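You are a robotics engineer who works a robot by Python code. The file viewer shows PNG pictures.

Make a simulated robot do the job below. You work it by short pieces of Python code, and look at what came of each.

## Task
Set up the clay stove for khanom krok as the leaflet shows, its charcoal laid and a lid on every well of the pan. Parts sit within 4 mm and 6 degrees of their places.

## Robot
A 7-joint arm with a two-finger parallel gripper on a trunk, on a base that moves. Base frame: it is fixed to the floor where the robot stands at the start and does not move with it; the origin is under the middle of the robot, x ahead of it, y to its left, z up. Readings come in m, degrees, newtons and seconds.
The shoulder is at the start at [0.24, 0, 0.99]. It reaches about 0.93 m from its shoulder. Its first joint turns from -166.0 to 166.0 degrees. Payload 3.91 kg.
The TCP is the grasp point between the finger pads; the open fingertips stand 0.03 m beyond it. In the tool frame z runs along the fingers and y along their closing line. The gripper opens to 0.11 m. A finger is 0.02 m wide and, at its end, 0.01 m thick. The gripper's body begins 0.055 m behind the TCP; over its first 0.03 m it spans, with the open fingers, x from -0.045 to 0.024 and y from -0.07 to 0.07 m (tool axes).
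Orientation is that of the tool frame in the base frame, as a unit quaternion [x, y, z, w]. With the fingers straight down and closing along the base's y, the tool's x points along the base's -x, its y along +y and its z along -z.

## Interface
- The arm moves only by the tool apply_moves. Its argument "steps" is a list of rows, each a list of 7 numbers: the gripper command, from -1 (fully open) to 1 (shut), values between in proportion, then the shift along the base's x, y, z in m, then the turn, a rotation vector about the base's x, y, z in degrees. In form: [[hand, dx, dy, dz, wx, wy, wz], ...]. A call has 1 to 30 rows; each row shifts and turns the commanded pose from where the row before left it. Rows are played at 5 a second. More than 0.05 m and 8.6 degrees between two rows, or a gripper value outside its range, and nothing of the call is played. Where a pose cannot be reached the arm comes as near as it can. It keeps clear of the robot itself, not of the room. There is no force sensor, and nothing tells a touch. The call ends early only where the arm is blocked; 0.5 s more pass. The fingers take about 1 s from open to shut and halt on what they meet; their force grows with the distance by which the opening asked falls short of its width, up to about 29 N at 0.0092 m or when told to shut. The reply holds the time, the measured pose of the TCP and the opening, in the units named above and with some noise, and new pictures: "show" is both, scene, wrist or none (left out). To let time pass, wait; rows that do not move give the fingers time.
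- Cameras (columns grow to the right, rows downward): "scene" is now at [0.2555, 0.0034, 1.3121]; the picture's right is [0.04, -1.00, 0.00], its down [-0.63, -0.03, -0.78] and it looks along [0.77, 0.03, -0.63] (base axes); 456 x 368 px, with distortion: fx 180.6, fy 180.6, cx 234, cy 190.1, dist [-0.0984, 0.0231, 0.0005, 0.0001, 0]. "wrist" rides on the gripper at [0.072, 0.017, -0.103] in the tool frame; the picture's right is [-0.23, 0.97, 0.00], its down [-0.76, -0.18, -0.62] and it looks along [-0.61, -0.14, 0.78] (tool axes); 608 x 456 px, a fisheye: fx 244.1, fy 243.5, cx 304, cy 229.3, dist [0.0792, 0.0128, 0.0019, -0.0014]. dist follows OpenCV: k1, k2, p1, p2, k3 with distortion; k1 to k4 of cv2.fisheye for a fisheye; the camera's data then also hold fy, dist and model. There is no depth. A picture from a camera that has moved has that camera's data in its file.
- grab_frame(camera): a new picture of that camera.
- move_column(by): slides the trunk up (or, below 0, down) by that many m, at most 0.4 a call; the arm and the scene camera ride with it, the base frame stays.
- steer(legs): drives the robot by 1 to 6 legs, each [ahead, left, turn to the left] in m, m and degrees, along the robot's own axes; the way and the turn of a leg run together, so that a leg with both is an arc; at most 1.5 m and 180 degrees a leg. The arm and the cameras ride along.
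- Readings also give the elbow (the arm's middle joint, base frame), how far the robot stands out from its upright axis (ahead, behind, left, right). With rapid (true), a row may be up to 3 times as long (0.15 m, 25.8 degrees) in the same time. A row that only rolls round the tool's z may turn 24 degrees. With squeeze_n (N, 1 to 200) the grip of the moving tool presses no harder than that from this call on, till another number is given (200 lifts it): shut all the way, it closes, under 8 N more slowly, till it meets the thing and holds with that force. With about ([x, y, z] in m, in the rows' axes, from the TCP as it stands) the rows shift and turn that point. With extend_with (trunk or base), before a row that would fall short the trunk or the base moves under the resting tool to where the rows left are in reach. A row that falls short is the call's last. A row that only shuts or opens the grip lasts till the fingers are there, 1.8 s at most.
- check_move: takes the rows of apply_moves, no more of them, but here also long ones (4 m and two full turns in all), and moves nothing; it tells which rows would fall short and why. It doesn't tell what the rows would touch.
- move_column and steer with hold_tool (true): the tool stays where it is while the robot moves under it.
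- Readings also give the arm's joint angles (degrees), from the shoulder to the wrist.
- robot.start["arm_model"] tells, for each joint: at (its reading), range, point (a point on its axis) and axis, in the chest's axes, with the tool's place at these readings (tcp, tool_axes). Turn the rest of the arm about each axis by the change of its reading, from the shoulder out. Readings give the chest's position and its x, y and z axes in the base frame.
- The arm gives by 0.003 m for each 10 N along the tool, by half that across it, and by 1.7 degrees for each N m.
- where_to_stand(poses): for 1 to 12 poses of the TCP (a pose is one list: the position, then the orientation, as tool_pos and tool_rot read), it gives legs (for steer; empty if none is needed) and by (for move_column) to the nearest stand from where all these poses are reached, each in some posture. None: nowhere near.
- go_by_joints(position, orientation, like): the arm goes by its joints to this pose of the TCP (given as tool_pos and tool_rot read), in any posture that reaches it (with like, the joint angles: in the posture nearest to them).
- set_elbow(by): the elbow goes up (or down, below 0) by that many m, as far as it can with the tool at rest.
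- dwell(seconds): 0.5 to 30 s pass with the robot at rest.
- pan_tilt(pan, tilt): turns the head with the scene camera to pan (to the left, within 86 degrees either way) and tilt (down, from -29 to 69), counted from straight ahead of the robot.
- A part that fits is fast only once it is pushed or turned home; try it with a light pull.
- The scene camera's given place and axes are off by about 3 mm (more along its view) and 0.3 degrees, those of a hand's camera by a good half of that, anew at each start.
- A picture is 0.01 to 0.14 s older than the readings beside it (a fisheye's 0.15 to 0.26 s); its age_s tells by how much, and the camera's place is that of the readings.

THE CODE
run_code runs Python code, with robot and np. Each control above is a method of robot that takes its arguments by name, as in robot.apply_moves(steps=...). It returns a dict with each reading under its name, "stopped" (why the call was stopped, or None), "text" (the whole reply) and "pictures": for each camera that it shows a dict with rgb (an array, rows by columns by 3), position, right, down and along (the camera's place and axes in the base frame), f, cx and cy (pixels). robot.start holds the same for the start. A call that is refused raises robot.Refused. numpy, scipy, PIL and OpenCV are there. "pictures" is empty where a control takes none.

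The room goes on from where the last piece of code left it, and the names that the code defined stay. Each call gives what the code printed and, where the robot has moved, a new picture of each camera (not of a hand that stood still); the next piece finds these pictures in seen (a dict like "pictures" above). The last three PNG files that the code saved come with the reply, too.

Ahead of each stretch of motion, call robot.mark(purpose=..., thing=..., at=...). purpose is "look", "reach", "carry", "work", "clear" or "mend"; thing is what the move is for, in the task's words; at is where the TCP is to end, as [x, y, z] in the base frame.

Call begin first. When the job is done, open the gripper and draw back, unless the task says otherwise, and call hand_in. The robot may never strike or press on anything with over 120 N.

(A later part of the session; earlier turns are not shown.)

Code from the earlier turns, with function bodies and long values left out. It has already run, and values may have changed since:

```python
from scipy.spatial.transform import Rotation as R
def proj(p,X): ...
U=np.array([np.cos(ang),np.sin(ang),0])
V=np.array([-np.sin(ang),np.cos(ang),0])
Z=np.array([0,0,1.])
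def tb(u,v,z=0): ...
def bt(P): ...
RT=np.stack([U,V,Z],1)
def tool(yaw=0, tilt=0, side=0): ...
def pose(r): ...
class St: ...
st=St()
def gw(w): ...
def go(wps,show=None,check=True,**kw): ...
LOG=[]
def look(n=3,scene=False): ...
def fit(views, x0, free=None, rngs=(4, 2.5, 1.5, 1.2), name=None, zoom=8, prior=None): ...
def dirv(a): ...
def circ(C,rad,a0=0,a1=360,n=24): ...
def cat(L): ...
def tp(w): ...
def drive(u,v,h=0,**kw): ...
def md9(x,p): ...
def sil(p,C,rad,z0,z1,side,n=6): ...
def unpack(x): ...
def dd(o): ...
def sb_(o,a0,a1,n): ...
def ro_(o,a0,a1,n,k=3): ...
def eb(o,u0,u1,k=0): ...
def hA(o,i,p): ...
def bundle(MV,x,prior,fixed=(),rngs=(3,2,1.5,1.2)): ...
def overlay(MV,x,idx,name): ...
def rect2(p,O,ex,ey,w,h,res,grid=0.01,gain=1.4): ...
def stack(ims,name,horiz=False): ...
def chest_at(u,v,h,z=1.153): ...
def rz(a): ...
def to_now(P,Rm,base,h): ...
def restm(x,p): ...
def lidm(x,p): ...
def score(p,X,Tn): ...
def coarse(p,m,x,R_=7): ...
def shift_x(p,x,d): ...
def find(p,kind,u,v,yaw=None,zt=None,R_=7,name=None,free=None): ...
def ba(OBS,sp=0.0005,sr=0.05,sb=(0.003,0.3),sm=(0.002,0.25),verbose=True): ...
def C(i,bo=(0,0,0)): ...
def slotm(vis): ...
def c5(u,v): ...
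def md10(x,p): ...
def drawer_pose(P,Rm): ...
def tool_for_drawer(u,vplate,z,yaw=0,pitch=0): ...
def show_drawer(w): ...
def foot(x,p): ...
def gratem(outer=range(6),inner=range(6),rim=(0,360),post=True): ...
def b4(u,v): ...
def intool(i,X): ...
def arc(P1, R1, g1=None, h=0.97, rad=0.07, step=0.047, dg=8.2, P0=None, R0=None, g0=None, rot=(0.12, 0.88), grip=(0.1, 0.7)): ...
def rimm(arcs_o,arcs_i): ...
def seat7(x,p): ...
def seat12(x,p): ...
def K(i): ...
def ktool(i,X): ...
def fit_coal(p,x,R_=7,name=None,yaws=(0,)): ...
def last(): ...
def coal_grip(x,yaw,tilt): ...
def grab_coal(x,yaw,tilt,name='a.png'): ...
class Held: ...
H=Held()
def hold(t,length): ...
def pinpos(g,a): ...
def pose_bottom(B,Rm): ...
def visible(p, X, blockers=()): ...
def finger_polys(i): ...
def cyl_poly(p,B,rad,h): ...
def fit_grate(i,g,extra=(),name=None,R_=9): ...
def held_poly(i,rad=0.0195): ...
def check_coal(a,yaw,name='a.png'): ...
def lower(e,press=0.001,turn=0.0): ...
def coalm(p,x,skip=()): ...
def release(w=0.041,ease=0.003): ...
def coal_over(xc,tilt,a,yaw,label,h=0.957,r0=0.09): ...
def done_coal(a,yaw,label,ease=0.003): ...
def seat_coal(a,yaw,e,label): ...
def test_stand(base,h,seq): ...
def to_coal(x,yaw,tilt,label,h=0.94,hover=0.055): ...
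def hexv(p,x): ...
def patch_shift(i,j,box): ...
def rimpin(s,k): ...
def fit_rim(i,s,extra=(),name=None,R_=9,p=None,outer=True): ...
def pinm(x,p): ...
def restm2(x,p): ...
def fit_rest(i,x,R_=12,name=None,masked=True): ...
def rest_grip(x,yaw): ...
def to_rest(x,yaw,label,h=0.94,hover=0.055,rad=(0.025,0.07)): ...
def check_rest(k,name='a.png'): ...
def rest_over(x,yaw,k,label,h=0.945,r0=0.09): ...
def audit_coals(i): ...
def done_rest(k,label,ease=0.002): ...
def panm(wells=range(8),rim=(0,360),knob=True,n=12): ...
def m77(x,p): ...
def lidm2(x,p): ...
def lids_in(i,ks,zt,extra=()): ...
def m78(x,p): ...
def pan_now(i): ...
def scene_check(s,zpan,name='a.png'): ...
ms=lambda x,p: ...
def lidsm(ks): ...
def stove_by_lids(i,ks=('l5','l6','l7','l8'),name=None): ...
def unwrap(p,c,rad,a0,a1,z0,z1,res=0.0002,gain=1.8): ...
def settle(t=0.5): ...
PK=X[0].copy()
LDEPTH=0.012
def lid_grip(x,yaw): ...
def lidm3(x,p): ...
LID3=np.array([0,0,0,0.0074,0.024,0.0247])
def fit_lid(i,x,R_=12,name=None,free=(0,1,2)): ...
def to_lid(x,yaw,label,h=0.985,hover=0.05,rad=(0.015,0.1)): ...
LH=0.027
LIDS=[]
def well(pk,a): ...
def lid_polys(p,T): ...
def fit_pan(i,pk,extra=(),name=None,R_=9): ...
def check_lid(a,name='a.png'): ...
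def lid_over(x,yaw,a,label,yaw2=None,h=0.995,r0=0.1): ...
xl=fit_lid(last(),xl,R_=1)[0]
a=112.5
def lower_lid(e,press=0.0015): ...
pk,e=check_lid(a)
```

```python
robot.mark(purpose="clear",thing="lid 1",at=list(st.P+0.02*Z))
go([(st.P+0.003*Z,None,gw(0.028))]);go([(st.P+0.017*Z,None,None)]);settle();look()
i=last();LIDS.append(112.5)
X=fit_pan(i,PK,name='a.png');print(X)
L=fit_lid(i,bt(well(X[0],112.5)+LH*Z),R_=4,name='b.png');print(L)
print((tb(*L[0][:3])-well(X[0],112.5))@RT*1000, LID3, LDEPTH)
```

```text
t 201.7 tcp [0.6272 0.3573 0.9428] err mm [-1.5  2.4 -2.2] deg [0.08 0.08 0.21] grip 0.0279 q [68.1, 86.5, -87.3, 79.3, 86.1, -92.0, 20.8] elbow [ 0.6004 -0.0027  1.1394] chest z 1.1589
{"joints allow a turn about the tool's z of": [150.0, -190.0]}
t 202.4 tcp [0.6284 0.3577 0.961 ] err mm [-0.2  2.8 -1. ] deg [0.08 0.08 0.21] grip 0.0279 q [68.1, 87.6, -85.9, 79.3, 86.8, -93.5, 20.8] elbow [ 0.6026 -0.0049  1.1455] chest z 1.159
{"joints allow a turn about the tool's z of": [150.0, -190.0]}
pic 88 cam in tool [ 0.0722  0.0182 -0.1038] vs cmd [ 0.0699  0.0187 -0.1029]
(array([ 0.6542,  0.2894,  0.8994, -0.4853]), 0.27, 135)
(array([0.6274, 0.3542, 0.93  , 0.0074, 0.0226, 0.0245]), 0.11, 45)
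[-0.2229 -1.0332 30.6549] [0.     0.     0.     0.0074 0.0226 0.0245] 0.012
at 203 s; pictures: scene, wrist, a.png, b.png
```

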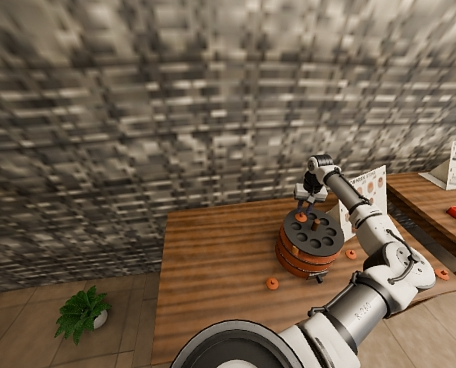

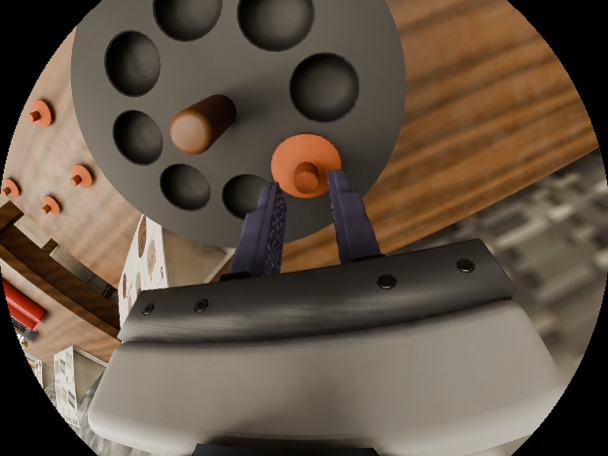

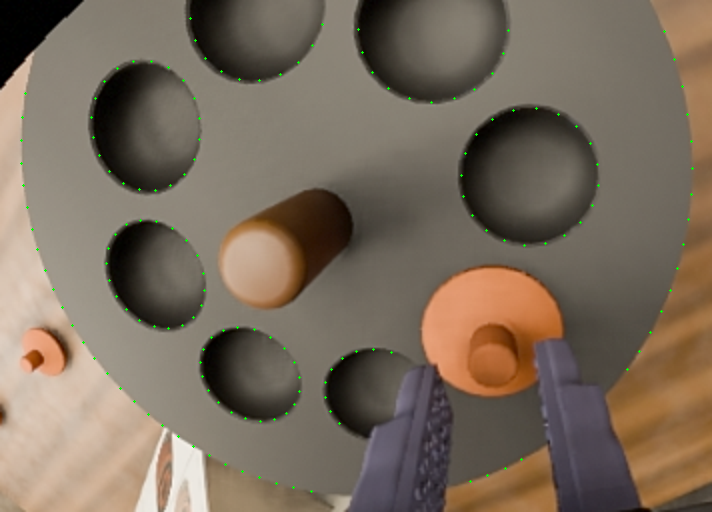

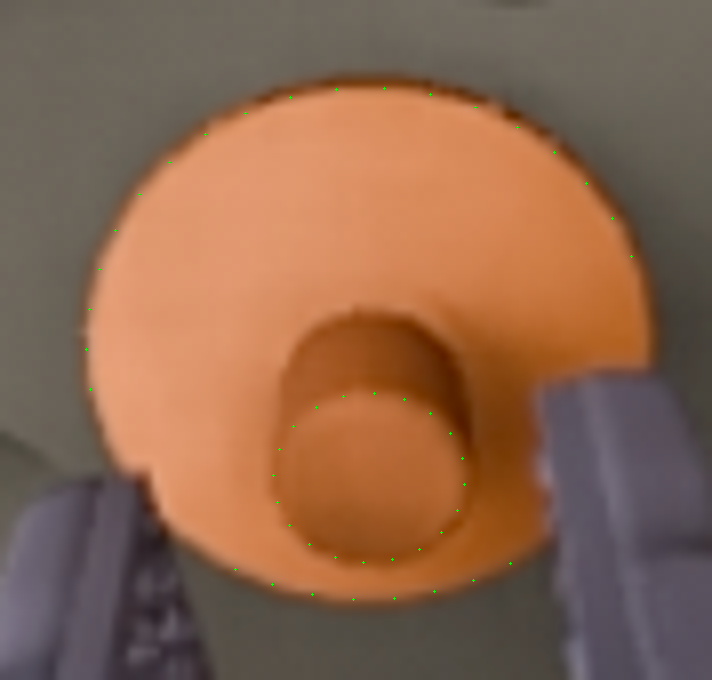

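```python
xl=to_lid([0.466,0.176,0.755],-20,"lid 2",h=0.985,rad=(0.02,0.1))
```

```text
t 205.5 tcp [0.4664 0.1763 0.8203] err mm [ 0.4  0.3 -2.7] deg [-0.08  0.08  0.06] grip 0.0342 q [92.6, 77.7, -106.4, 127.6, 70.4, -84.9, 47.5] elbow [ 0.6037 -0.1549  1.0696] chest z 1.1564
{"joints allow a turn about the tool's z of": [140.0, -220.0]}
pic 89 cam in tool [ 0.0725  0.0181 -0.1034] vs cmd [ 0.0721  0.0175 -0.101 ]
(array([0.4643, 0.1759, 0.7571, 0.0074, 0.0226, 0.0245]), 0.11, 53)
at 206 s; pictures: scene, wrist, a.png
```

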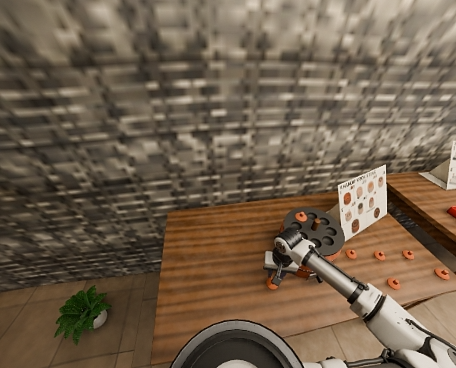

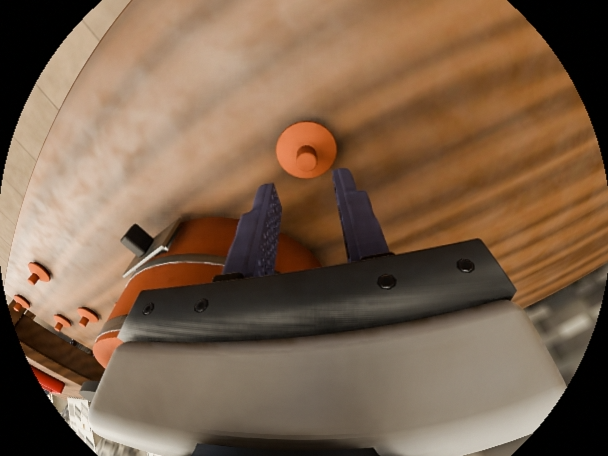

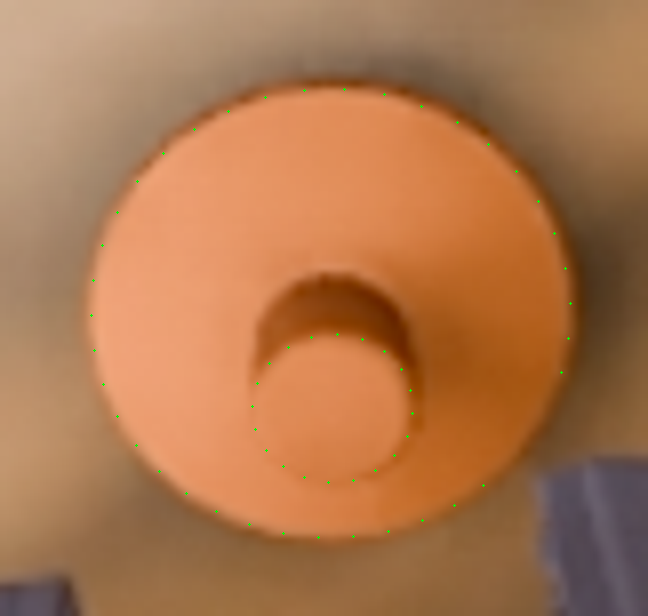

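```python
print((pose(st.r)[0]-st.P)@RT*1000, st.r['chest position'])
xl[2]=0.7555
a=157.5
pk,e=lid_over(xl,-20,a,"lid 2")
print((pose(st.r)[0]-st.P)@RT*1000)
i=last()
L=fit_lid(i,bt(well(pk,112.5)+0.029*Z),R_=3,name='c.png');print(L,(tb(*L[0][:3])-well(pk,112.5))@RT*1000)
```

```text
[ 0.2853  0.2691 -2.5   ] [0.5658, -0.5585, 1.1565]
t 208.9 tcp [0.4647 0.1804 0.771 ] err mm [ 0.3  4.5 -2.5] deg [-0.    0.16  0.06] grip 0.015 q [91.9, 74.0, -111.9, 123.8, 64.5, -81.7, 46.7] elbow [ 0.5959 -0.1487  1.041 ] chest z 1.1565
{"joints allow a turn about the tool's z of": [150.0, -230.0]}
pic 90 cam in tool [ 0.0733  0.0186 -0.1057] vs cmd [ 0.0689  0.0195 -0.1033]
held (array([0.4632, 0.1736, 0.7573, 0.0074, 0.0226, 0.0245]), 0.14, 27) [0.0025 0.0003 0.0162]
t 211.3 tcp [0.5897 0.3229 0.96  ] err mm [-0.4  3.   0.3] deg [-0.08  0.08  0.06] grip 0.015 q [73.8, 86.6, -86.0, 92.4, 87.0, -94.2, 28.2] elbow [ 0.6068 -0.0372  1.1405] chest z 1.1587
{"joints allow a turn about the tool's z of": [150.0, -200.0]}
pic 91 cam in tool [ 0.073   0.017  -0.1039] vs cmd [ 0.0705  0.0183 -0.1041]
pan [ 0.6553  0.2898  0.8987 -0.4555] (0.19, 139) | lid in tool [0.0027 0.0003 0.0162] (0.11, 25) lean [0.1 0.1] | flange - well, mm [-0.9  0.2 17.8]
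[-0.3994  2.7942  0.2383]
(array([0.6256, 0.3512, 0.9326, 0.0074, 0.0226, 0.0245]), 0.0, 5) [-3.075  -4.4218 33.8917]
at 212 s; pictures: scene, wrist, b.png, a.png, c.png
```

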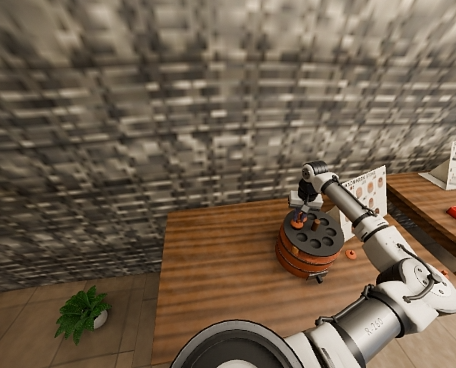

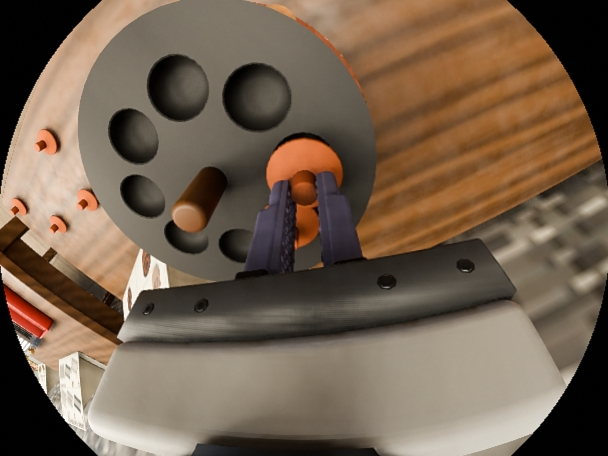

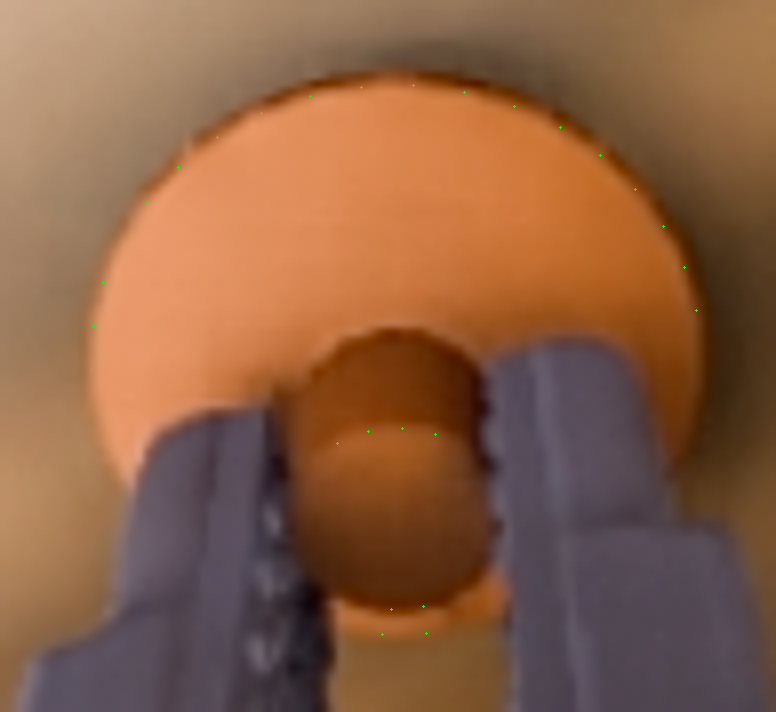

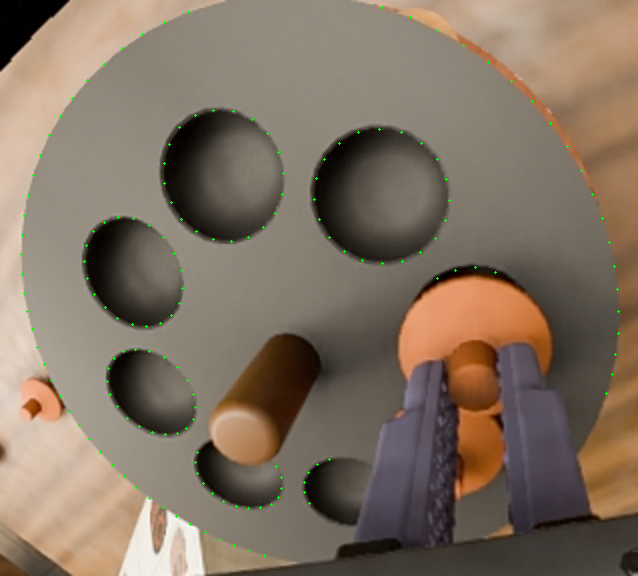

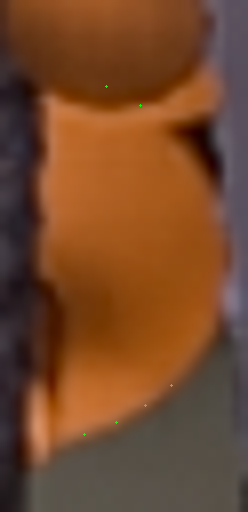

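```python
lower_lid(e,press=-0.002)
print((pose(st.r)[0]-st.P)@RT*1000)
pk,e=check_lid(a)
```

```text
t 213.0 tcp [0.5895 0.3211 0.945 ] err mm [-1.4  1.4  1.2] deg [0.   0.   0.06] grip 0.015 q [74.0, 86.9, -87.8, 92.5, 87.1, -92.4, 28.3] elbow [ 0.6073 -0.0382  1.1372] chest z 1.1555
{"joints allow a turn about the tool's z of": [150.0, -200.0]}
pic 92 cam in tool [ 0.0724  0.0166 -0.1033] vs cmd [ 0.0714  0.0182 -0.1046]
[-1.3703  1.397   1.1694]
pan [ 0.656   0.2907  0.8974 -0.5287] (0.19, 129) | lid in tool [0.0025 0.0002 0.0161] (0.1, 27) lean [0.  0.1] | flange - well, mm [-0.9 -0.9  3.3]
at 214 s; pictures: scene, wrist, a.png
```

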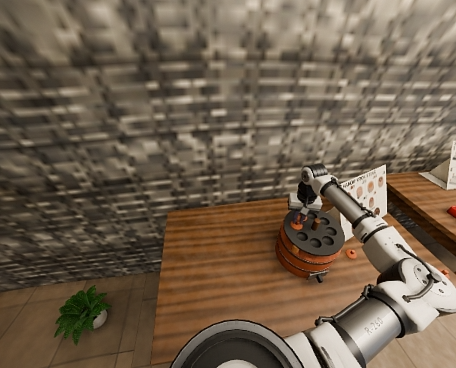

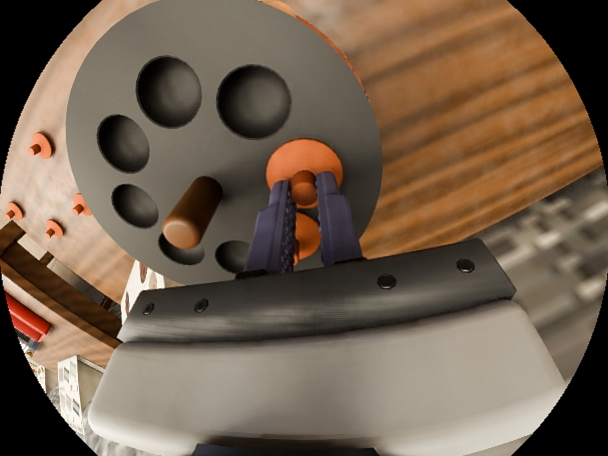

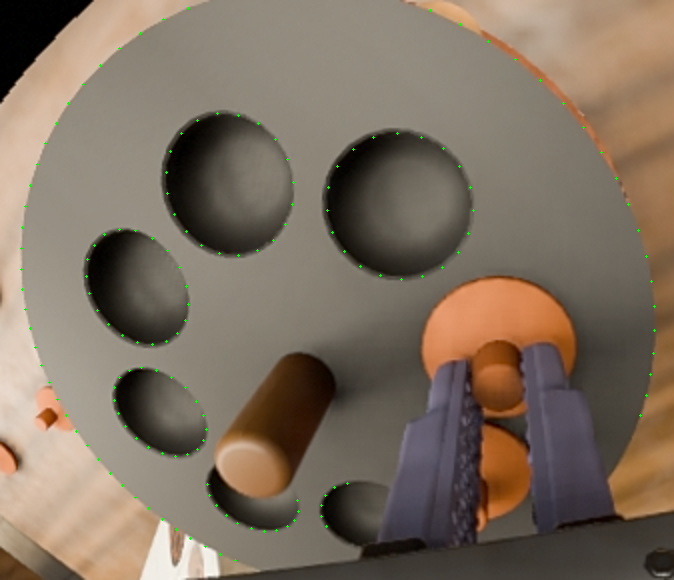

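```python
lids={'l2':(0.464,0.176),'l3':(0.312,0.044),'l4':(0.877,0.230),'l5':(1.012,0.192),'l6':(1.161,0.164),'l7':(0.973,0.065),'l8':(1.230,0.054)}
res=[]
for i in range(len(LOG)-3):
    try: p=C(i)
    except Exception as ex: continue
    for k,(u,v) in lids.items():
        P=tb(u,v,0.735);d=p['position']-P;D=np.linalg.norm(d);el=np.degrees(np.arcsin(d[2]/D))
        q=proj(p,P[None])[0]
        if np.hypot(q[0]-304,q[1]-229)<295 and 10<q[1]<440 and (-d@p['along'])>0 and el<40 and D<0.4:
            px=p['rgb'][int(q[1]),int(q[0])]
            res.append((el,D,i,k,q.round(),px))
res.sort(key=lambda r:r[0]*r[1])
for r in res[:30]: print(r)
from PIL import Image
tiles=[]
for r in [r for r in res if r[5][0]>1.4*r[5][2]][:12]:
    q=r[4].astype(int);im=Image.fromarray(np.clip(LOG[r[2]]['rgb'],0,255).astype(np.uint8)).crop((q[0]-32,q[1]-32,q[0]+32,q[1]+32)).resize((320,320),Image.BICUBIC);tiles.append(im)
S=Image.new('RGB',(1280,960))
for n,t in enumerate(tiles): S.paste(t,(320*(n%4),320*(n//4)))
S.save('a.png')
```

```text
(np.float64(16.84672124878775), np.float64(0.3369466334051975), 16, 'l4', array([140., 263.]), array([237, 150, 110], dtype=uint8))
(np.float64(17.187764618139227), np.float64(0.3304568599824674), 19, 'l4', array([135., 260.]), array([231, 141,  98], dtype=uint8))
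(np.float64(14.269651048221123), np.float64(0.39904569465936657), 14, 'l3', array([594., 183.]), array([233, 150, 112], dtype=uint8))
(np.float64(14.303622249650804), np.float64(0.3981176591084169), 14, 'l2', array([456., 245.]), array([30, 13,  3], dtype=uint8))
(np.float64(17.165405480691863), np.float64(0.33190090719667054), 18, 'l4', array([136., 260.]), array([236, 151, 110], dtype=uint8))
(np.float64(17.16389415667151), np.float64(0.3319314779646169), 17, 'l4', array([137., 260.]), array([231, 145, 106], dtype=uint8))
(np.float64(22.880186843575746), np.float64(0.2511572554542604), 16, 'l2', array([528., 166.]), array([227, 135,  92], dtype=uint8))
(np.float64(23.369507070592498), np.float64(0.24618435417209802), 19, 'l2', array([535., 158.]), array([229, 137,  93], dtype=uint8))
(np.float64(23.20204203706747), np.float64(0.24863266933764416), 17, 'l2', array([533., 160.]), array([225, 136,  94], dtype=uint8))
(np.float64(23.210079760473594), np.float64(0.24854966016990812), 18, 'l2', array([533., 160.]), array([232, 140,  96], dtype=uint8))
(np.float64(16.284751351429), np.float64(0.36251958951581553), 15, 'l2', array([468., 230.]), array([242, 156, 116], dtype=uint8))
(np.float64(22.506225762517428), np.float64(0.3580367495748934), 20, 'l4', array([152., 238.]), array([218, 132,  89], dtype=uint8))
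(np.float64(25.480684917965828), np.float64(0.3175189909839459), 61, 'l5', array([258., 338.]), array([29, 26, 22], dtype=uint8))
(np.float64(29.52222745448333), np.float64(0.2781279906619554), 20, 'l2', array([501., 142.]), array([158,  68,  23], dtype=uint8))
(np.float64(30.988926106097303), np.float64(0.26530618132679606), 61, 'l4', array([370., 310.]), array([90, 85, 75], dtype=uint8))
(np.float64(34.622830278692255), np.float64(0.24041822494101006), 61, 'l7', array([180., 274.]), array([227, 141,  99], dtype=uint8))
(np.float64(39.30075849905494), np.float64(0.2156690140617745), 73, 'l2', array([371., 272.]), array([27, 23, 18], dtype=uint8))
(np.float64(23.62272980031315), np.float64(0.3730916373685787), 39, 'l2', array([512., 286.]), array([106,  94,  82], dtype=uint8))
(np.float64(24.26947243099906), np.float64(0.3637276299623724), 39, 'l5', array([ 72., 266.]), array([198, 118,  82], dtype=uint8))
(np.float64(23.634078643223937), np.float64(0.3746391469732727), 6, 'l2', array([511., 288.]), array([125, 117, 106], dtype=uint8))
(np.float64(24.434392794104593), np.float64(0.3630852648476673), 6, 'l5', array([ 72., 266.]), array([223, 137,  97], dtype=uint8))
(np.float64(28.740327727493515), np.float64(0.310918930040758), 39, 'l4', array([176., 301.]), array([71, 67, 61], dtype=uint8))
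(np.float64(27.31817550398967), np.float64(0.3281665867600911), 44, 'l4', array([477., 286.]), array([114, 108,  96], dtype=uint8))
(np.float64(28.892425835436633), np.float64(0.3108463444413745), 6, 'l4', array([176., 302.]), array([68, 63, 58], dtype=uint8))
(np.float64(25.97977934722589), np.float64(0.3460561517905327), 5, 'l2', array([484., 292.]), array([93, 88, 78], dtype=uint8))
(np.float64(26.733244603967567), np.float64(0.3369913074864783), 5, 'l4', array([145., 298.]), array([62, 56, 52], dtype=uint8))
(np.float64(32.3896749718678), np.float64(0.27909198047828754), 39, 'l7', array([ 43., 171.]), array([112,  40,   3], dtype=uint8))
(np.float64(28.533592740611763), np.float64(0.3173529966177969), 5, 'l7', array([ 21., 176.]), array([203, 120,  77], dtype=uint8))
(np.float64(32.65533209806772), np.float64(0.2783450858220413), 6, 'l7', array([ 44., 171.]), array([91, 27,  0], dtype=uint8))
(np.float64(37.30026401637958), np.float64(0.24852793690012545), 44, 'l5', array([371., 280.]), array([65, 62, 58], dtype=uint8))
at 214 s; pictures: a.png
```

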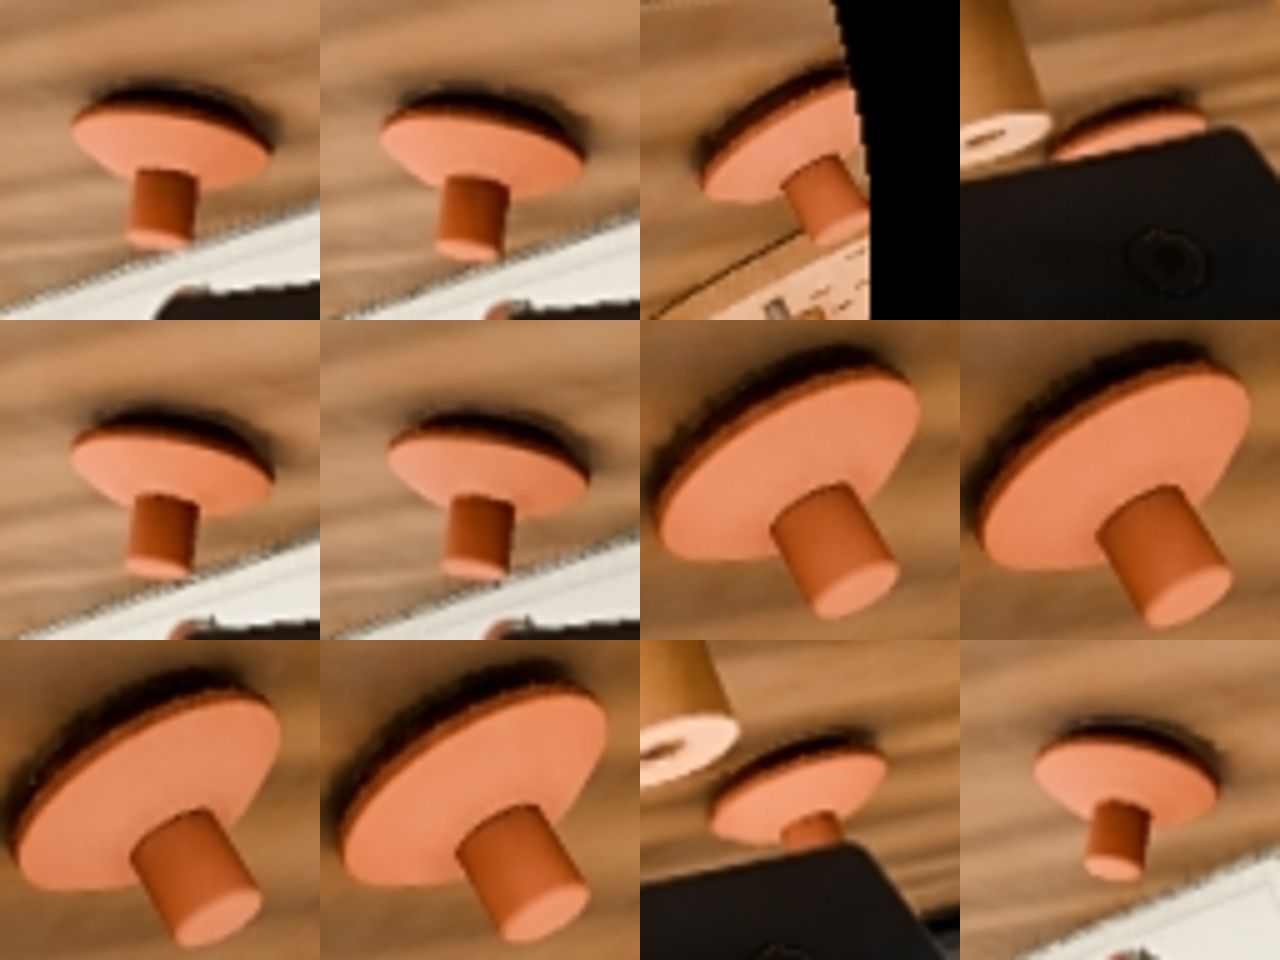

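```python
for i in range(76,93):
    P,Rm=tp(LOG[i]);print(i,bt(P),np.round((P-LOG[i]['cmd'][0])@RT*1000,1),LOG[i]['r']['grip_width'],LOG[i]['r']['clock'],LOG[i]['r']['robot x, y, heading'])
S=Image.new('RGB',(1216,1368))
for n,i in enumerate(range(82,88)): S.paste(Image.fromarray(np.clip(LOG[i]['rgb'],0,255).astype(np.uint8)),(608*(n%2),456*(n//2)))
S.save('a.png')
```

```text
76 [0.5559 0.2347 0.9108] [-0.9  0.9 -1.4] 0.0426 173.6 [0.4913, -0.678, 58.5]
77 [0.296  0.5104 0.8555] [-3.   2.4  0.5] 0.0481 176.3 [0.4913, -0.678, 58.5]
78 [0.2963 0.509  0.787 ] [-3.7  1.5  0. ] 0.0236 178.3 [0.4913, -0.678, 58.5]
79 [0.6505 0.292  0.9813] [-3.4  1.1  0.7] 0.0236 182.7 [0.4913, -0.678, 58.5]
80 [0.6536 0.292  0.9445] [-1.1  1.1 -2. ] 0.0236 184.2 [0.4913, -0.678, 58.5]
81 [0.6537 0.2916 0.9444] [-1.1  0.7  0.4] 0.0236 184.6 [0.4913, -0.678, 58.5]
82 [0.6532 0.2924 0.9438] [-1.6  1.4 -0.2] 0.0236 185.1 [0.4913, -0.678, 58.5]
83 [0.6531 0.2924 0.9437] [-1.6  1.4 -2.3] 0.0416 186.9 [0.4913, -0.678, 58.5]
84 [0.1032 0.521  0.8231] [-0.8  3.   0.1] 0.0346 192.1 [0.4913, -0.678, 58.5]
85 [0.1002 0.5187 0.7743] [-2.8  4.2  0.6] 0.015 195.0 [0.4913, -0.678, 58.5]
86 [0.626  0.3586 0.9593] [-1.7  2.3 -0.5] 0.015 199.4 [0.4913, -0.678, 58.5]
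87 [0.6264 0.355  0.946 ] [-2.3  0.1  4.1] 0.015 200.8 [0.4913, -0.678, 58.5]
88 [0.6274 0.3575 0.9618] [-1.3  2.6 -0.1] 0.0279 202.9 [0.4913, -0.678, 58.5]
89 [0.465  0.1761 0.8208] [-1.   0.1 -2.2] 0.0342 206.0 [0.4913, -0.678, 58.5]
90 [0.4627 0.1794 0.7735] [-1.6  3.5  0. ] 0.015 208.9 [0.4913, -0.678, 58.5]
91 [0.5889 0.3218 0.9607] [-1.1  1.9  1. ] 0.015 211.8 [0.4913, -0.678, 58.5]
92 [0.5894 0.3208 0.9453] [-1.4  1.1  1.4] 0.015 213.5 [0.4913, -0.678, 58.5]
at 214 s; pictures: a.png
```

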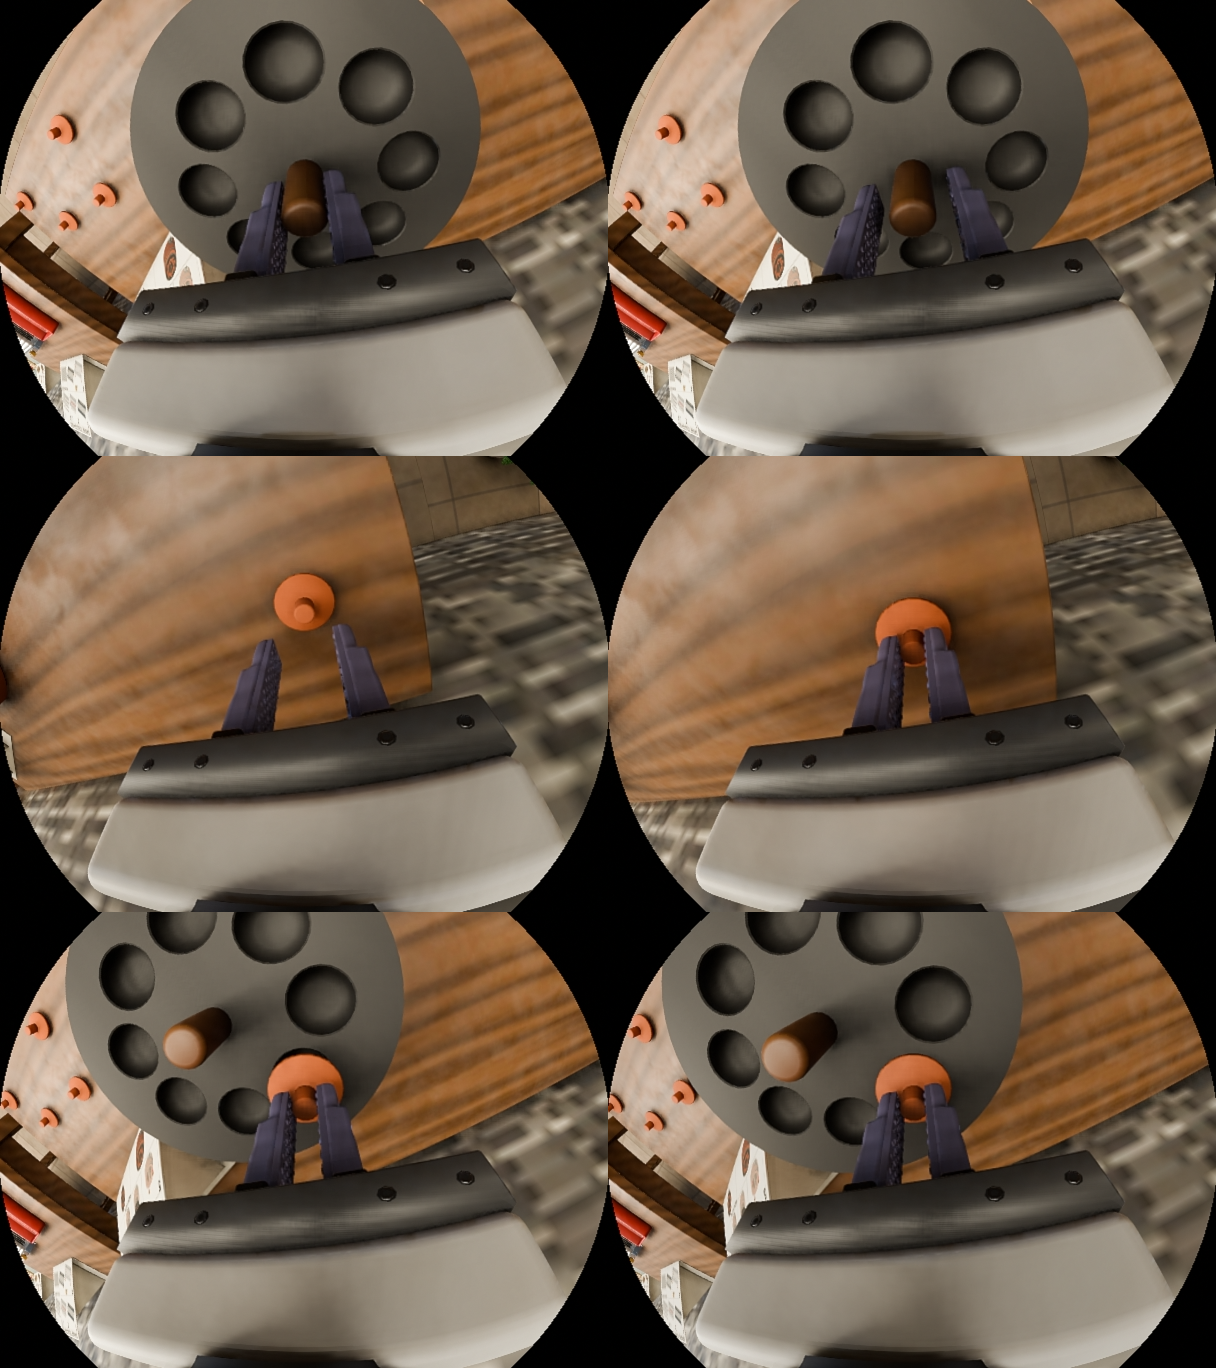

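```python
def panfit2(i,x0,lids=(),heldT=None,free=None,name=None):
    p=C(i)
    def full(x,p):
        c=tb(*x[:3]);Rt=R.from_rotvec(np.radians(x[4])*U+np.radians(x[5])*V).as_matrix()
        X,T=cat([circ(c,x[6],n=120)]+[circ(c+x[7]*dirv(22.5+45*k+x[3]),x[8],n=24) for k in range(8)])
        return (X-c)@Rt.T+c,T@Rt.T
    def model(x):
        X,Tn=full(x,p);bl=finger_polys(i)+[cyl_poly(p,tb(*x[:3]),0.0125,0.052)]
        for a in lids: bl+=lid_polys(p,well(x,a)+0.029*Z)
        if heldT is not None:
            P,Rm=tp(LOG[i]);bl+=lid_polys(p,P+Rm@heldT)
        k=visible(p,X,bl);N=dirv(np.linspace(0,360,120,endpoint=False));k[:120]&=((p['position']-X[:120])*N).sum(1)<0.0
        return lambda y,p:tuple(a[k] for a in full(y,p))
    x=np.r_[x0[:4],0,0,0.124,0.071,0.0219];d,_=coarse(p,model(x),x,9);x=shift_x(p,x,d)
    x=fit([(p,model(x))],x,free=[0,1,2,3],rngs=(3,2))[0]
    return fit([(p,model(x))],x,free=free or [0,1,2,3],rngs=(1.5,1.2),name=name)
T=np.array([0.0025,0.0003,0.016])
for i,l,h in [(82,(),None),(83,(),None),(86,(),T),(87,(),T),(88,(112.5,),None),(91,(112.5,),T),(92,(112.5,),T)]:
    print(i,panfit2(i,PK,l,h));print('   ',panfit2(i,PK,l,h,free=[0,1,2,3,4,5,7,8]))
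```

```text
82 (array([ 0.6531,  0.2922,  0.8989, -0.0621,  0.    ,  0.    ,  0.124 ,  0.071 ,  0.0219]), 0.34, 171)
    (array([ 0.6532,  0.292 ,  0.8991, -0.0267,  0.4116,  0.056 ,  0.124 ,  0.0707,  0.022 ]), 0.2, 179)
83 (array([ 0.6531,  0.2922,  0.8989, -0.109 ,  0.    ,  0.    ,  0.124 ,  0.071 ,  0.0219]), 0.33, 161)
    (array([ 0.6533,  0.292 ,  0.8992, -0.0249,  0.4022,  0.0912,  0.124 ,  0.0708,  0.0221]), 0.19, 173)
86 (array([0.654 , 0.2917, 0.8996, 0.0221, 0.    , 0.    , 0.124 , 0.071 , 0.0219]), 0.32, 161)
    (array([ 0.6542,  0.2921,  0.8994,  0.0392, -0.0563,  0.0276,  0.124 ,  0.0711,  0.0226]), 0.14, 194)
87 (array([0.6533, 0.2897, 0.8999, 0.0042, 0.    , 0.    , 0.124 , 0.071 , 0.0219]), 0.29, 149)
    (array([ 0.6534,  0.2903,  0.8995, -0.0219, -0.0555,  0.0965,  0.124 ,  0.071 ,  0.0225]), 0.16, 177)
88 (array([ 0.653 ,  0.2921,  0.8993, -0.5332,  0.    ,  0.    ,  0.124 ,  0.071 ,  0.0219]), 0.23, 163)
    (array([ 0.6531,  0.292 ,  0.8995, -0.1033, -0.0784,  0.199 ,  0.124 ,  0.071 ,  0.0225]), 0.15, 196)
91 (array([ 0.6542,  0.2917,  0.8997, -0.4994,  0.    ,  0.    ,  0.124 ,  0.071 ,  0.0219]), 0.17, 170)
    (array([0.6543, 0.2916, 0.8997, 0.0076, 0.0306, 0.113 , 0.124 , 0.0711, 0.0225]), 0.14, 199)
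92 (array([ 0.6546,  0.2918,  0.8988, -0.5687,  0.    ,  0.    ,  0.124 ,  0.071 ,  0.0219]), 0.12, 153)
    (array([ 0.6547,  0.2916,  0.899 , -0.003 ,  0.0997,  0.1662,  0.124 ,  0.0712,  0.0226]), 0.14, 184)
at 214 s; pictures: none, as the robot has not moved
```

```python
base=(0.70,-0.44)
def seqfor(l,yaw,a,yaw2):
    w=bt(well(PK,a))
    return [(tb(l[0],l[1],0.99),tool(yaw)),(tb(l[0],l[1],0.773),tool(yaw)),(tb(l[0],l[1],0.99),tool(yaw)),(tb(w[0],w[1],0.99),tool(yaw2)),(tb(w[0],w[1],0.944),tool(yaw2))]
for k,yaw,a_,yaw2 in [('l5',-10,67.5,-10),('l4',-10,22.5,-10),('l6',-20,337.5,-10),('l8',-20,292.5,0),('l7',-10,247.5,0),('l3',30,202.5,10)]:
    try: print(k,test_stand(base,0,seqfor(lids[k],yaw,a_,yaw2)))
    except Exception as ex: print(k,ex)
```

```text
l5 every row is in reach
l4 every row is in reach
l6 every row is in reach
l8 every row is in reach
l7 every row is in reach
l3 every row is in reach
at 214 s; pictures: scene, wrist
```

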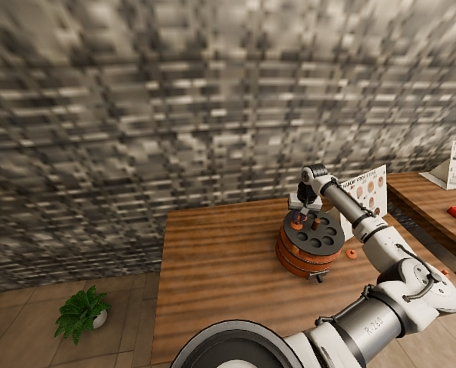

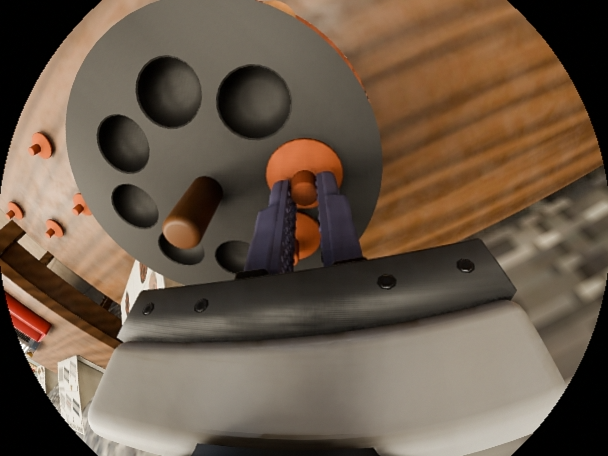

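```python
Pn,Rn=to_now(tb(1.012,0.185,1.01),tool(-10),base,0);print(bt(Pn))
robot.mark(purpose="clear",thing="lid 2",at=list(Pn))
go([(st.P+0.001*Z,None,gw(0.028))])
go(arc(Pn,Rn,gw(0.034),h=1.01,rad=(0.03,0.0),grip=(0.5,0.9)));LIDS.append(157.5);settle();look()
i=last();X=panfit2(i,PK,LIDS,None,free=[0,1,2,3,8],name='a.png');print(X)
```

```text
[0.6237 0.2149 1.01  ]
t 214.2 tcp [0.5903 0.3227 0.9437] err mm [-0.6  3.  -1.1] deg [-0.08  0.08  0.06] grip 0.028 q [73.8, 86.8, -87.8, 92.4, 87.1, -92.4, 28.3] elbow [ 0.6071 -0.0374  1.1369] chest z 1.1552
{"joints allow a turn about the tool's z of": [150.0, -200.0]}
t 216.0 tcp [0.6238 0.2183 1.0109] err mm [0.2 3.4 0.9] deg [-0.08  0.08 -0.24] grip 0.0371 q [90.0, 90.8, -81.3, 104.0, 93.0, -98.3, 24.1] elbow [ 0.6148 -0.1385  1.165 ] chest z 1.1514
{"joints allow a turn about the tool's z of": [150.0, -190.0]}
pic 93 cam in tool [ 0.0723  0.017  -0.1037] vs cmd [ 0.0687  0.0184 -0.1047]
(array([0.6543, 0.2943, 0.8987, 0.004 , 0.    , 0.    , 0.124 , 0.071 , 0.0221]), 0.21, 113)
at 217 s; pictures: scene, wrist, a.png
```

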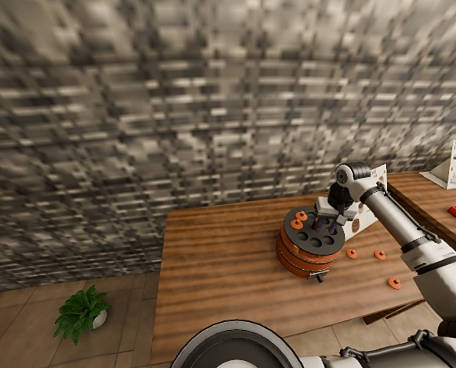

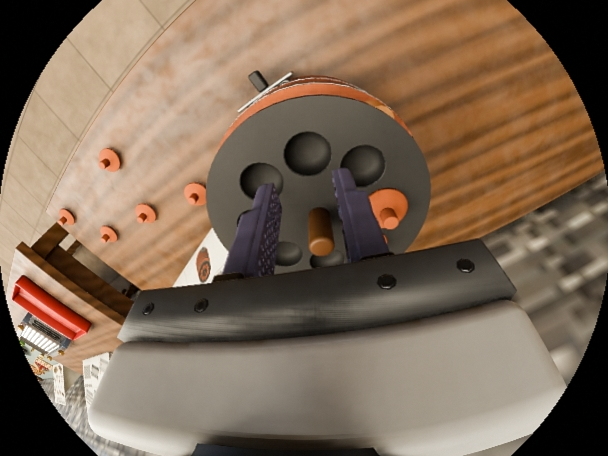

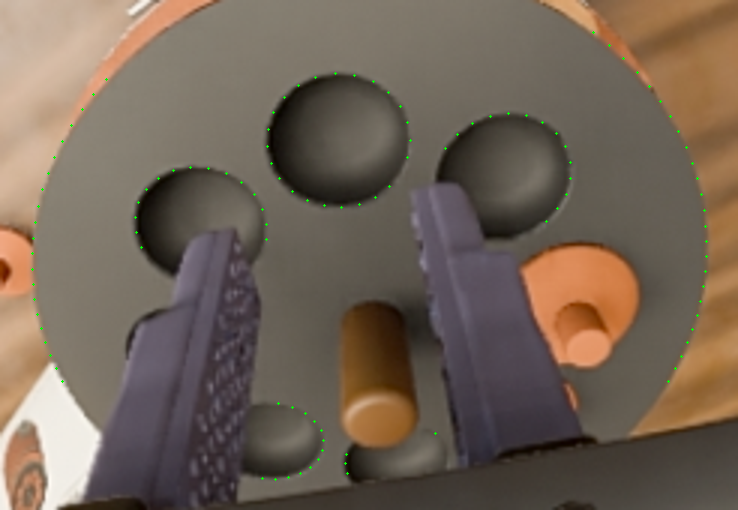

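```python
A=[];b=[]
for i,l,h in [(82,(),None),(83,(),None),(86,(),T),(87,(),T),(88,(112.5,),None),(91,(112.5,),T),(92,(112.5,),T),(93,LIDS,None)]:
    X=panfit2(i,PK,l,h,free=[0,1,2,3,8])[0];c=bt(C(i)['position'])
    for k in range(3):
        row=np.zeros(4);row[k]=1;row[3]=-(X[k]-c[k]);A.append(row);b.append(c[k])
s,res,_,_=np.linalg.lstsq(np.array(A),np.array(b),rcond=None);print(s,np.sqrt(res/20),np.sqrt(res/20*np.diag(np.linalg.inv(np.array(A).T@np.array(A)))))
robot.mark(purpose="reach",thing="lid 3",at=list(tb(1.012,0.185,1.01)))
out=drive(0.70,-0.44,0);print(out['text'][:600]);print(bt(st.P),st.r['robot x, y, heading']);settle();look()
```

```text
[0.6526 0.2914 0.9019 0.9833] [0.0005] [0.0003 0.0002 0.0006 0.0033]
t 221.0 None base [ 0.7041 -0.4393] 0.2 tcp [1.0107 0.1872 1.0116] q [90.0, 90.8, -81.4, 104.0, 93.0, -98.3, 24.1] elbow [ 1.0667 -0.1666  1.1589] chest z 1.1517 {}
clock: 221.0
tool_pos: [1.431, -0.4778, 1.0105]
tool_rot: [-0.487, 0.873, 0.0, -0.001]
grip_width: 0.0341
joint angles: [90.0, 90.8, -81.4, 104.0, 93.0, -98.3, 24.1]
elbow: [1.3536, -0.8268, 1.1589]
trunk travel left (down, up): [-0.667, 0.016]
robot x, y, heading: [0.9156, -0.9454, 68.4]
stands out: [0.676, 0.34, 0.34, 0.417]
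chest position: [0.9661, -0.8175, 1.1517]
chest axes: [[0.3724, 0.9281, -0.0001], [-0.9281, 0.3724, -0.0005], [-0.0004, 0.0003, 1.0]]
head pan, tilt: [0.1, 40.0]
[1.0107 0.1872 1.0116] [0.9156, -0.9454, 68.4]
pic 94 cam in tool [ 0.0718  0.0179 -0.1049] vs cmd [ 0.0731  0.0171 -0.1021]
at 222 s; pictures: scene, wrist
```

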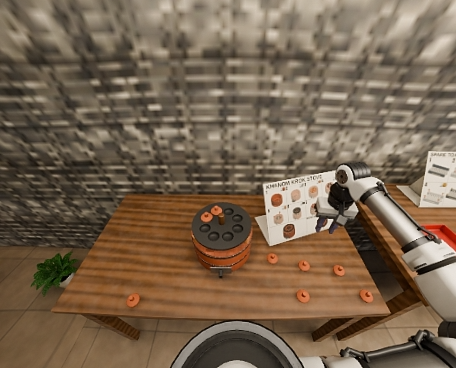

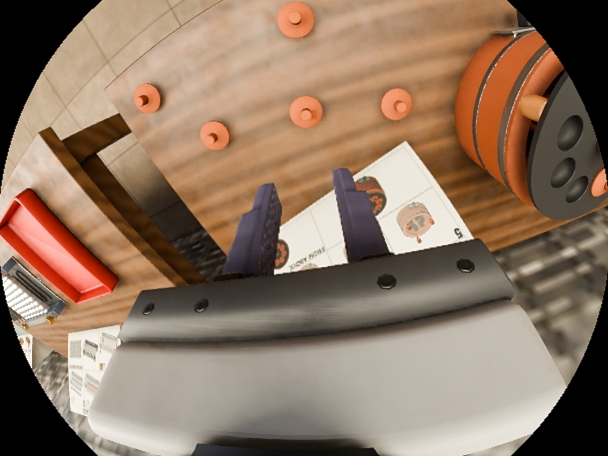

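```python
def well(pk,a): return tb(*pk[:3])+0.0698*dirv(a+pk[3])
def fit_pan(i,pk,extra=(),name=None,R_=9,free=(0,1,2,3)):
    p=K(i)
    def full(x,p): return cat([circ(tb(*x[:3]),0.1219,n=120)]+[circ(well(x,22.5+45*k),0.0220,n=24) for k in range(8)])
    def model(x):
        X,Tn=full(x,p);bl=finger_polys(i)+list(extra)+[cyl_poly(p,tb(*x[:3]),0.0125,0.052)]
        for a in LIDS: bl+=lid_polys(p,well(x,a)+LH*Z)
        k=visible(p,X,bl);N=dirv(np.linspace(0,360,120,endpoint=False));k[:120]&=((p['position']-X[:120])*N).sum(1)<0.0
        return lambda y,p:tuple(a[k] for a in full(y,p))
    x=np.array(pk[:4],float);d,_=coarse(p,model(x),x,R_);x=shift_x(p,x,d)
    x=fit([(p,model(x))],x,free=list(free),rngs=(3,2))[0]
    return fit([(p,model(x))],x,free=list(free),rngs=(1.5,1.2),name=name)
PK=np.array([0.6526,0.2914,0.902,0.0])
for j in (91,92): 
    X=fit_pan(j,PK,lid_polys(K(j),LOG[j]['cmd'][0]+tp(LOG[j])[1]@H.top));print(j,X,np.round((LOG[j]['cmd'][0]+tp(LOG[j])[1]@H.bot-well(X[0],157.5))@RT*1000,1))
i=last();LM={}
for k in ['l4','l5','l6','l7','l8']:
    X=fit_lid(i,[*lids[k],0.755],R_=8,free=(0,1));LM[k]=X[0];print(k,X)
print(fit_pan(i,PK,name='a.png',free=(0,1,3)))
p=K(i)
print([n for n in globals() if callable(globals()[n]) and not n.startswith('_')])
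```

```text
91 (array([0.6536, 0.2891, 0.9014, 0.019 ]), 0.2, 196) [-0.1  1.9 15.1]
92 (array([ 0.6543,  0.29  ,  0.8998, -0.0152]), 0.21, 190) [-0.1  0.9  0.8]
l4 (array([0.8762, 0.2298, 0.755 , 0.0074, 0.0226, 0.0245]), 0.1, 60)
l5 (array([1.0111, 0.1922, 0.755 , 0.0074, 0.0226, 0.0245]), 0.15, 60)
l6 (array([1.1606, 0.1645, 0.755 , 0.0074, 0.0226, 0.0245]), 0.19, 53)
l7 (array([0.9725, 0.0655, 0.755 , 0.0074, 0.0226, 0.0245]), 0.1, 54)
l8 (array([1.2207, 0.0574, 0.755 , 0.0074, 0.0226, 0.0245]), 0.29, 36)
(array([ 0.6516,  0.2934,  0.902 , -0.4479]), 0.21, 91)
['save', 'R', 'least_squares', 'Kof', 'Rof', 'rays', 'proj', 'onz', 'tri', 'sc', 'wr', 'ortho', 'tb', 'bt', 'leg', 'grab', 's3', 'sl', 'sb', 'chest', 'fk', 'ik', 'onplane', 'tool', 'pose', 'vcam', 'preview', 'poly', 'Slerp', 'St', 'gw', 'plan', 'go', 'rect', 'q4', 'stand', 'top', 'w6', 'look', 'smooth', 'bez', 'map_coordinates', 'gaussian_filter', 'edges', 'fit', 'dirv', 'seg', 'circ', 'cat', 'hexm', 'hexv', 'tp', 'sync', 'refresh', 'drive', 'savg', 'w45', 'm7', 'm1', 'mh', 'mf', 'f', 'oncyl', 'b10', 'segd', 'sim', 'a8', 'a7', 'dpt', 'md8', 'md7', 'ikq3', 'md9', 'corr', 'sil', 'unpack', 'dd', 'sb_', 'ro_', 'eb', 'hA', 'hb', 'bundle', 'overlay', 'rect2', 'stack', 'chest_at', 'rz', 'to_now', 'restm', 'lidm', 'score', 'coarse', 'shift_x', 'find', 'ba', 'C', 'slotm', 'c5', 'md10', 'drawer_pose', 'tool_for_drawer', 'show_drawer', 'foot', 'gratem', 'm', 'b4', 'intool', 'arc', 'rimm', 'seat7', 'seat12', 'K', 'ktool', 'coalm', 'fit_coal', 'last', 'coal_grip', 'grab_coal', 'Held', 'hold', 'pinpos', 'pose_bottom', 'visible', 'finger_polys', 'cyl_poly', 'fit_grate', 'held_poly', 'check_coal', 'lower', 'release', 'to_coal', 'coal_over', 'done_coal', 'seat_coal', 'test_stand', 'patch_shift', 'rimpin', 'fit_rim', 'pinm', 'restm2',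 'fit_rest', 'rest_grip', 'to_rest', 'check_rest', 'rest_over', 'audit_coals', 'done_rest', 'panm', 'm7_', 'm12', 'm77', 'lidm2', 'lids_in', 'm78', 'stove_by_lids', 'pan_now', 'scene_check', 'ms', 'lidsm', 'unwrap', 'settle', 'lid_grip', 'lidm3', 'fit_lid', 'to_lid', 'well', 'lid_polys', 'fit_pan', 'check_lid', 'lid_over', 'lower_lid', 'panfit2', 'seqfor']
at 222 s; pictures: a.png
```

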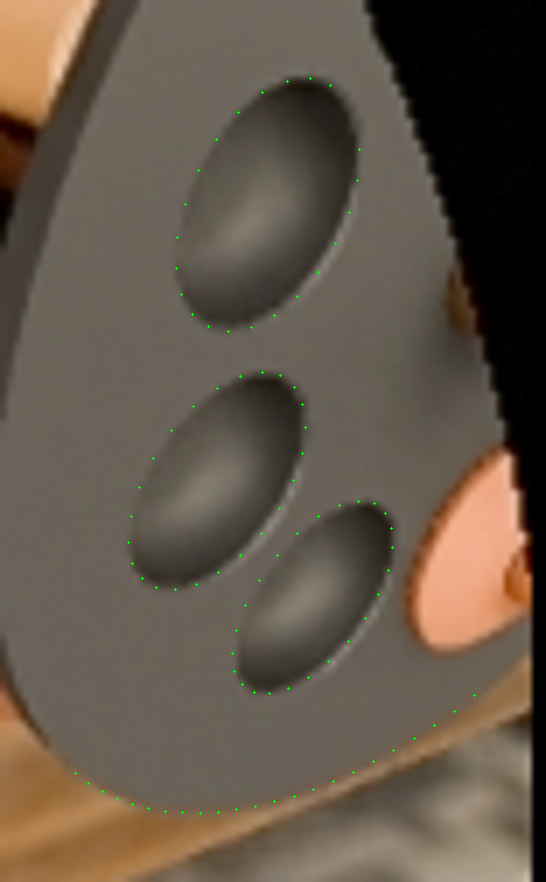

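```python
PK=np.array([0.6520,0.2920,0.902,0.0])
x=LM['l5'];Pg,Rg=lid_grip(x,-10)
robot.mark(purpose="reach",thing="lid 3",at=list(Pg))
go([(Pg+0.075*Z,Rg,None,0.045),(Pg+0.05*Z,Rg,None,0.03)]);settle();look()
X=fit_lid(last(),x,name='a.png');print(X);xl=X[0]
```

```text
t 222.9 tcp [1.0122 0.1925 0.8216] err mm [ 1.1  0.2 -1.4] deg [-0.25  0.06  0.11] grip 0.0341 q [89.5, 77.2, -97.9, 100.1, 76.1, -84.8, 22.0] elbow [ 1.0532 -0.1637  1.0713] chest z 1.1528
{"joints allow a turn about the tool's z of": [160.0, -190.0]}
pic 95 cam in tool [ 0.0707  0.0166 -0.1029] vs cmd [ 0.071   0.0156 -0.102 ]
(array([1.0103, 0.1919, 0.7551, 0.0074, 0.0226, 0.0245]), 0.19, 57)
at 223 s; pictures: scene, wrist, a.png
```

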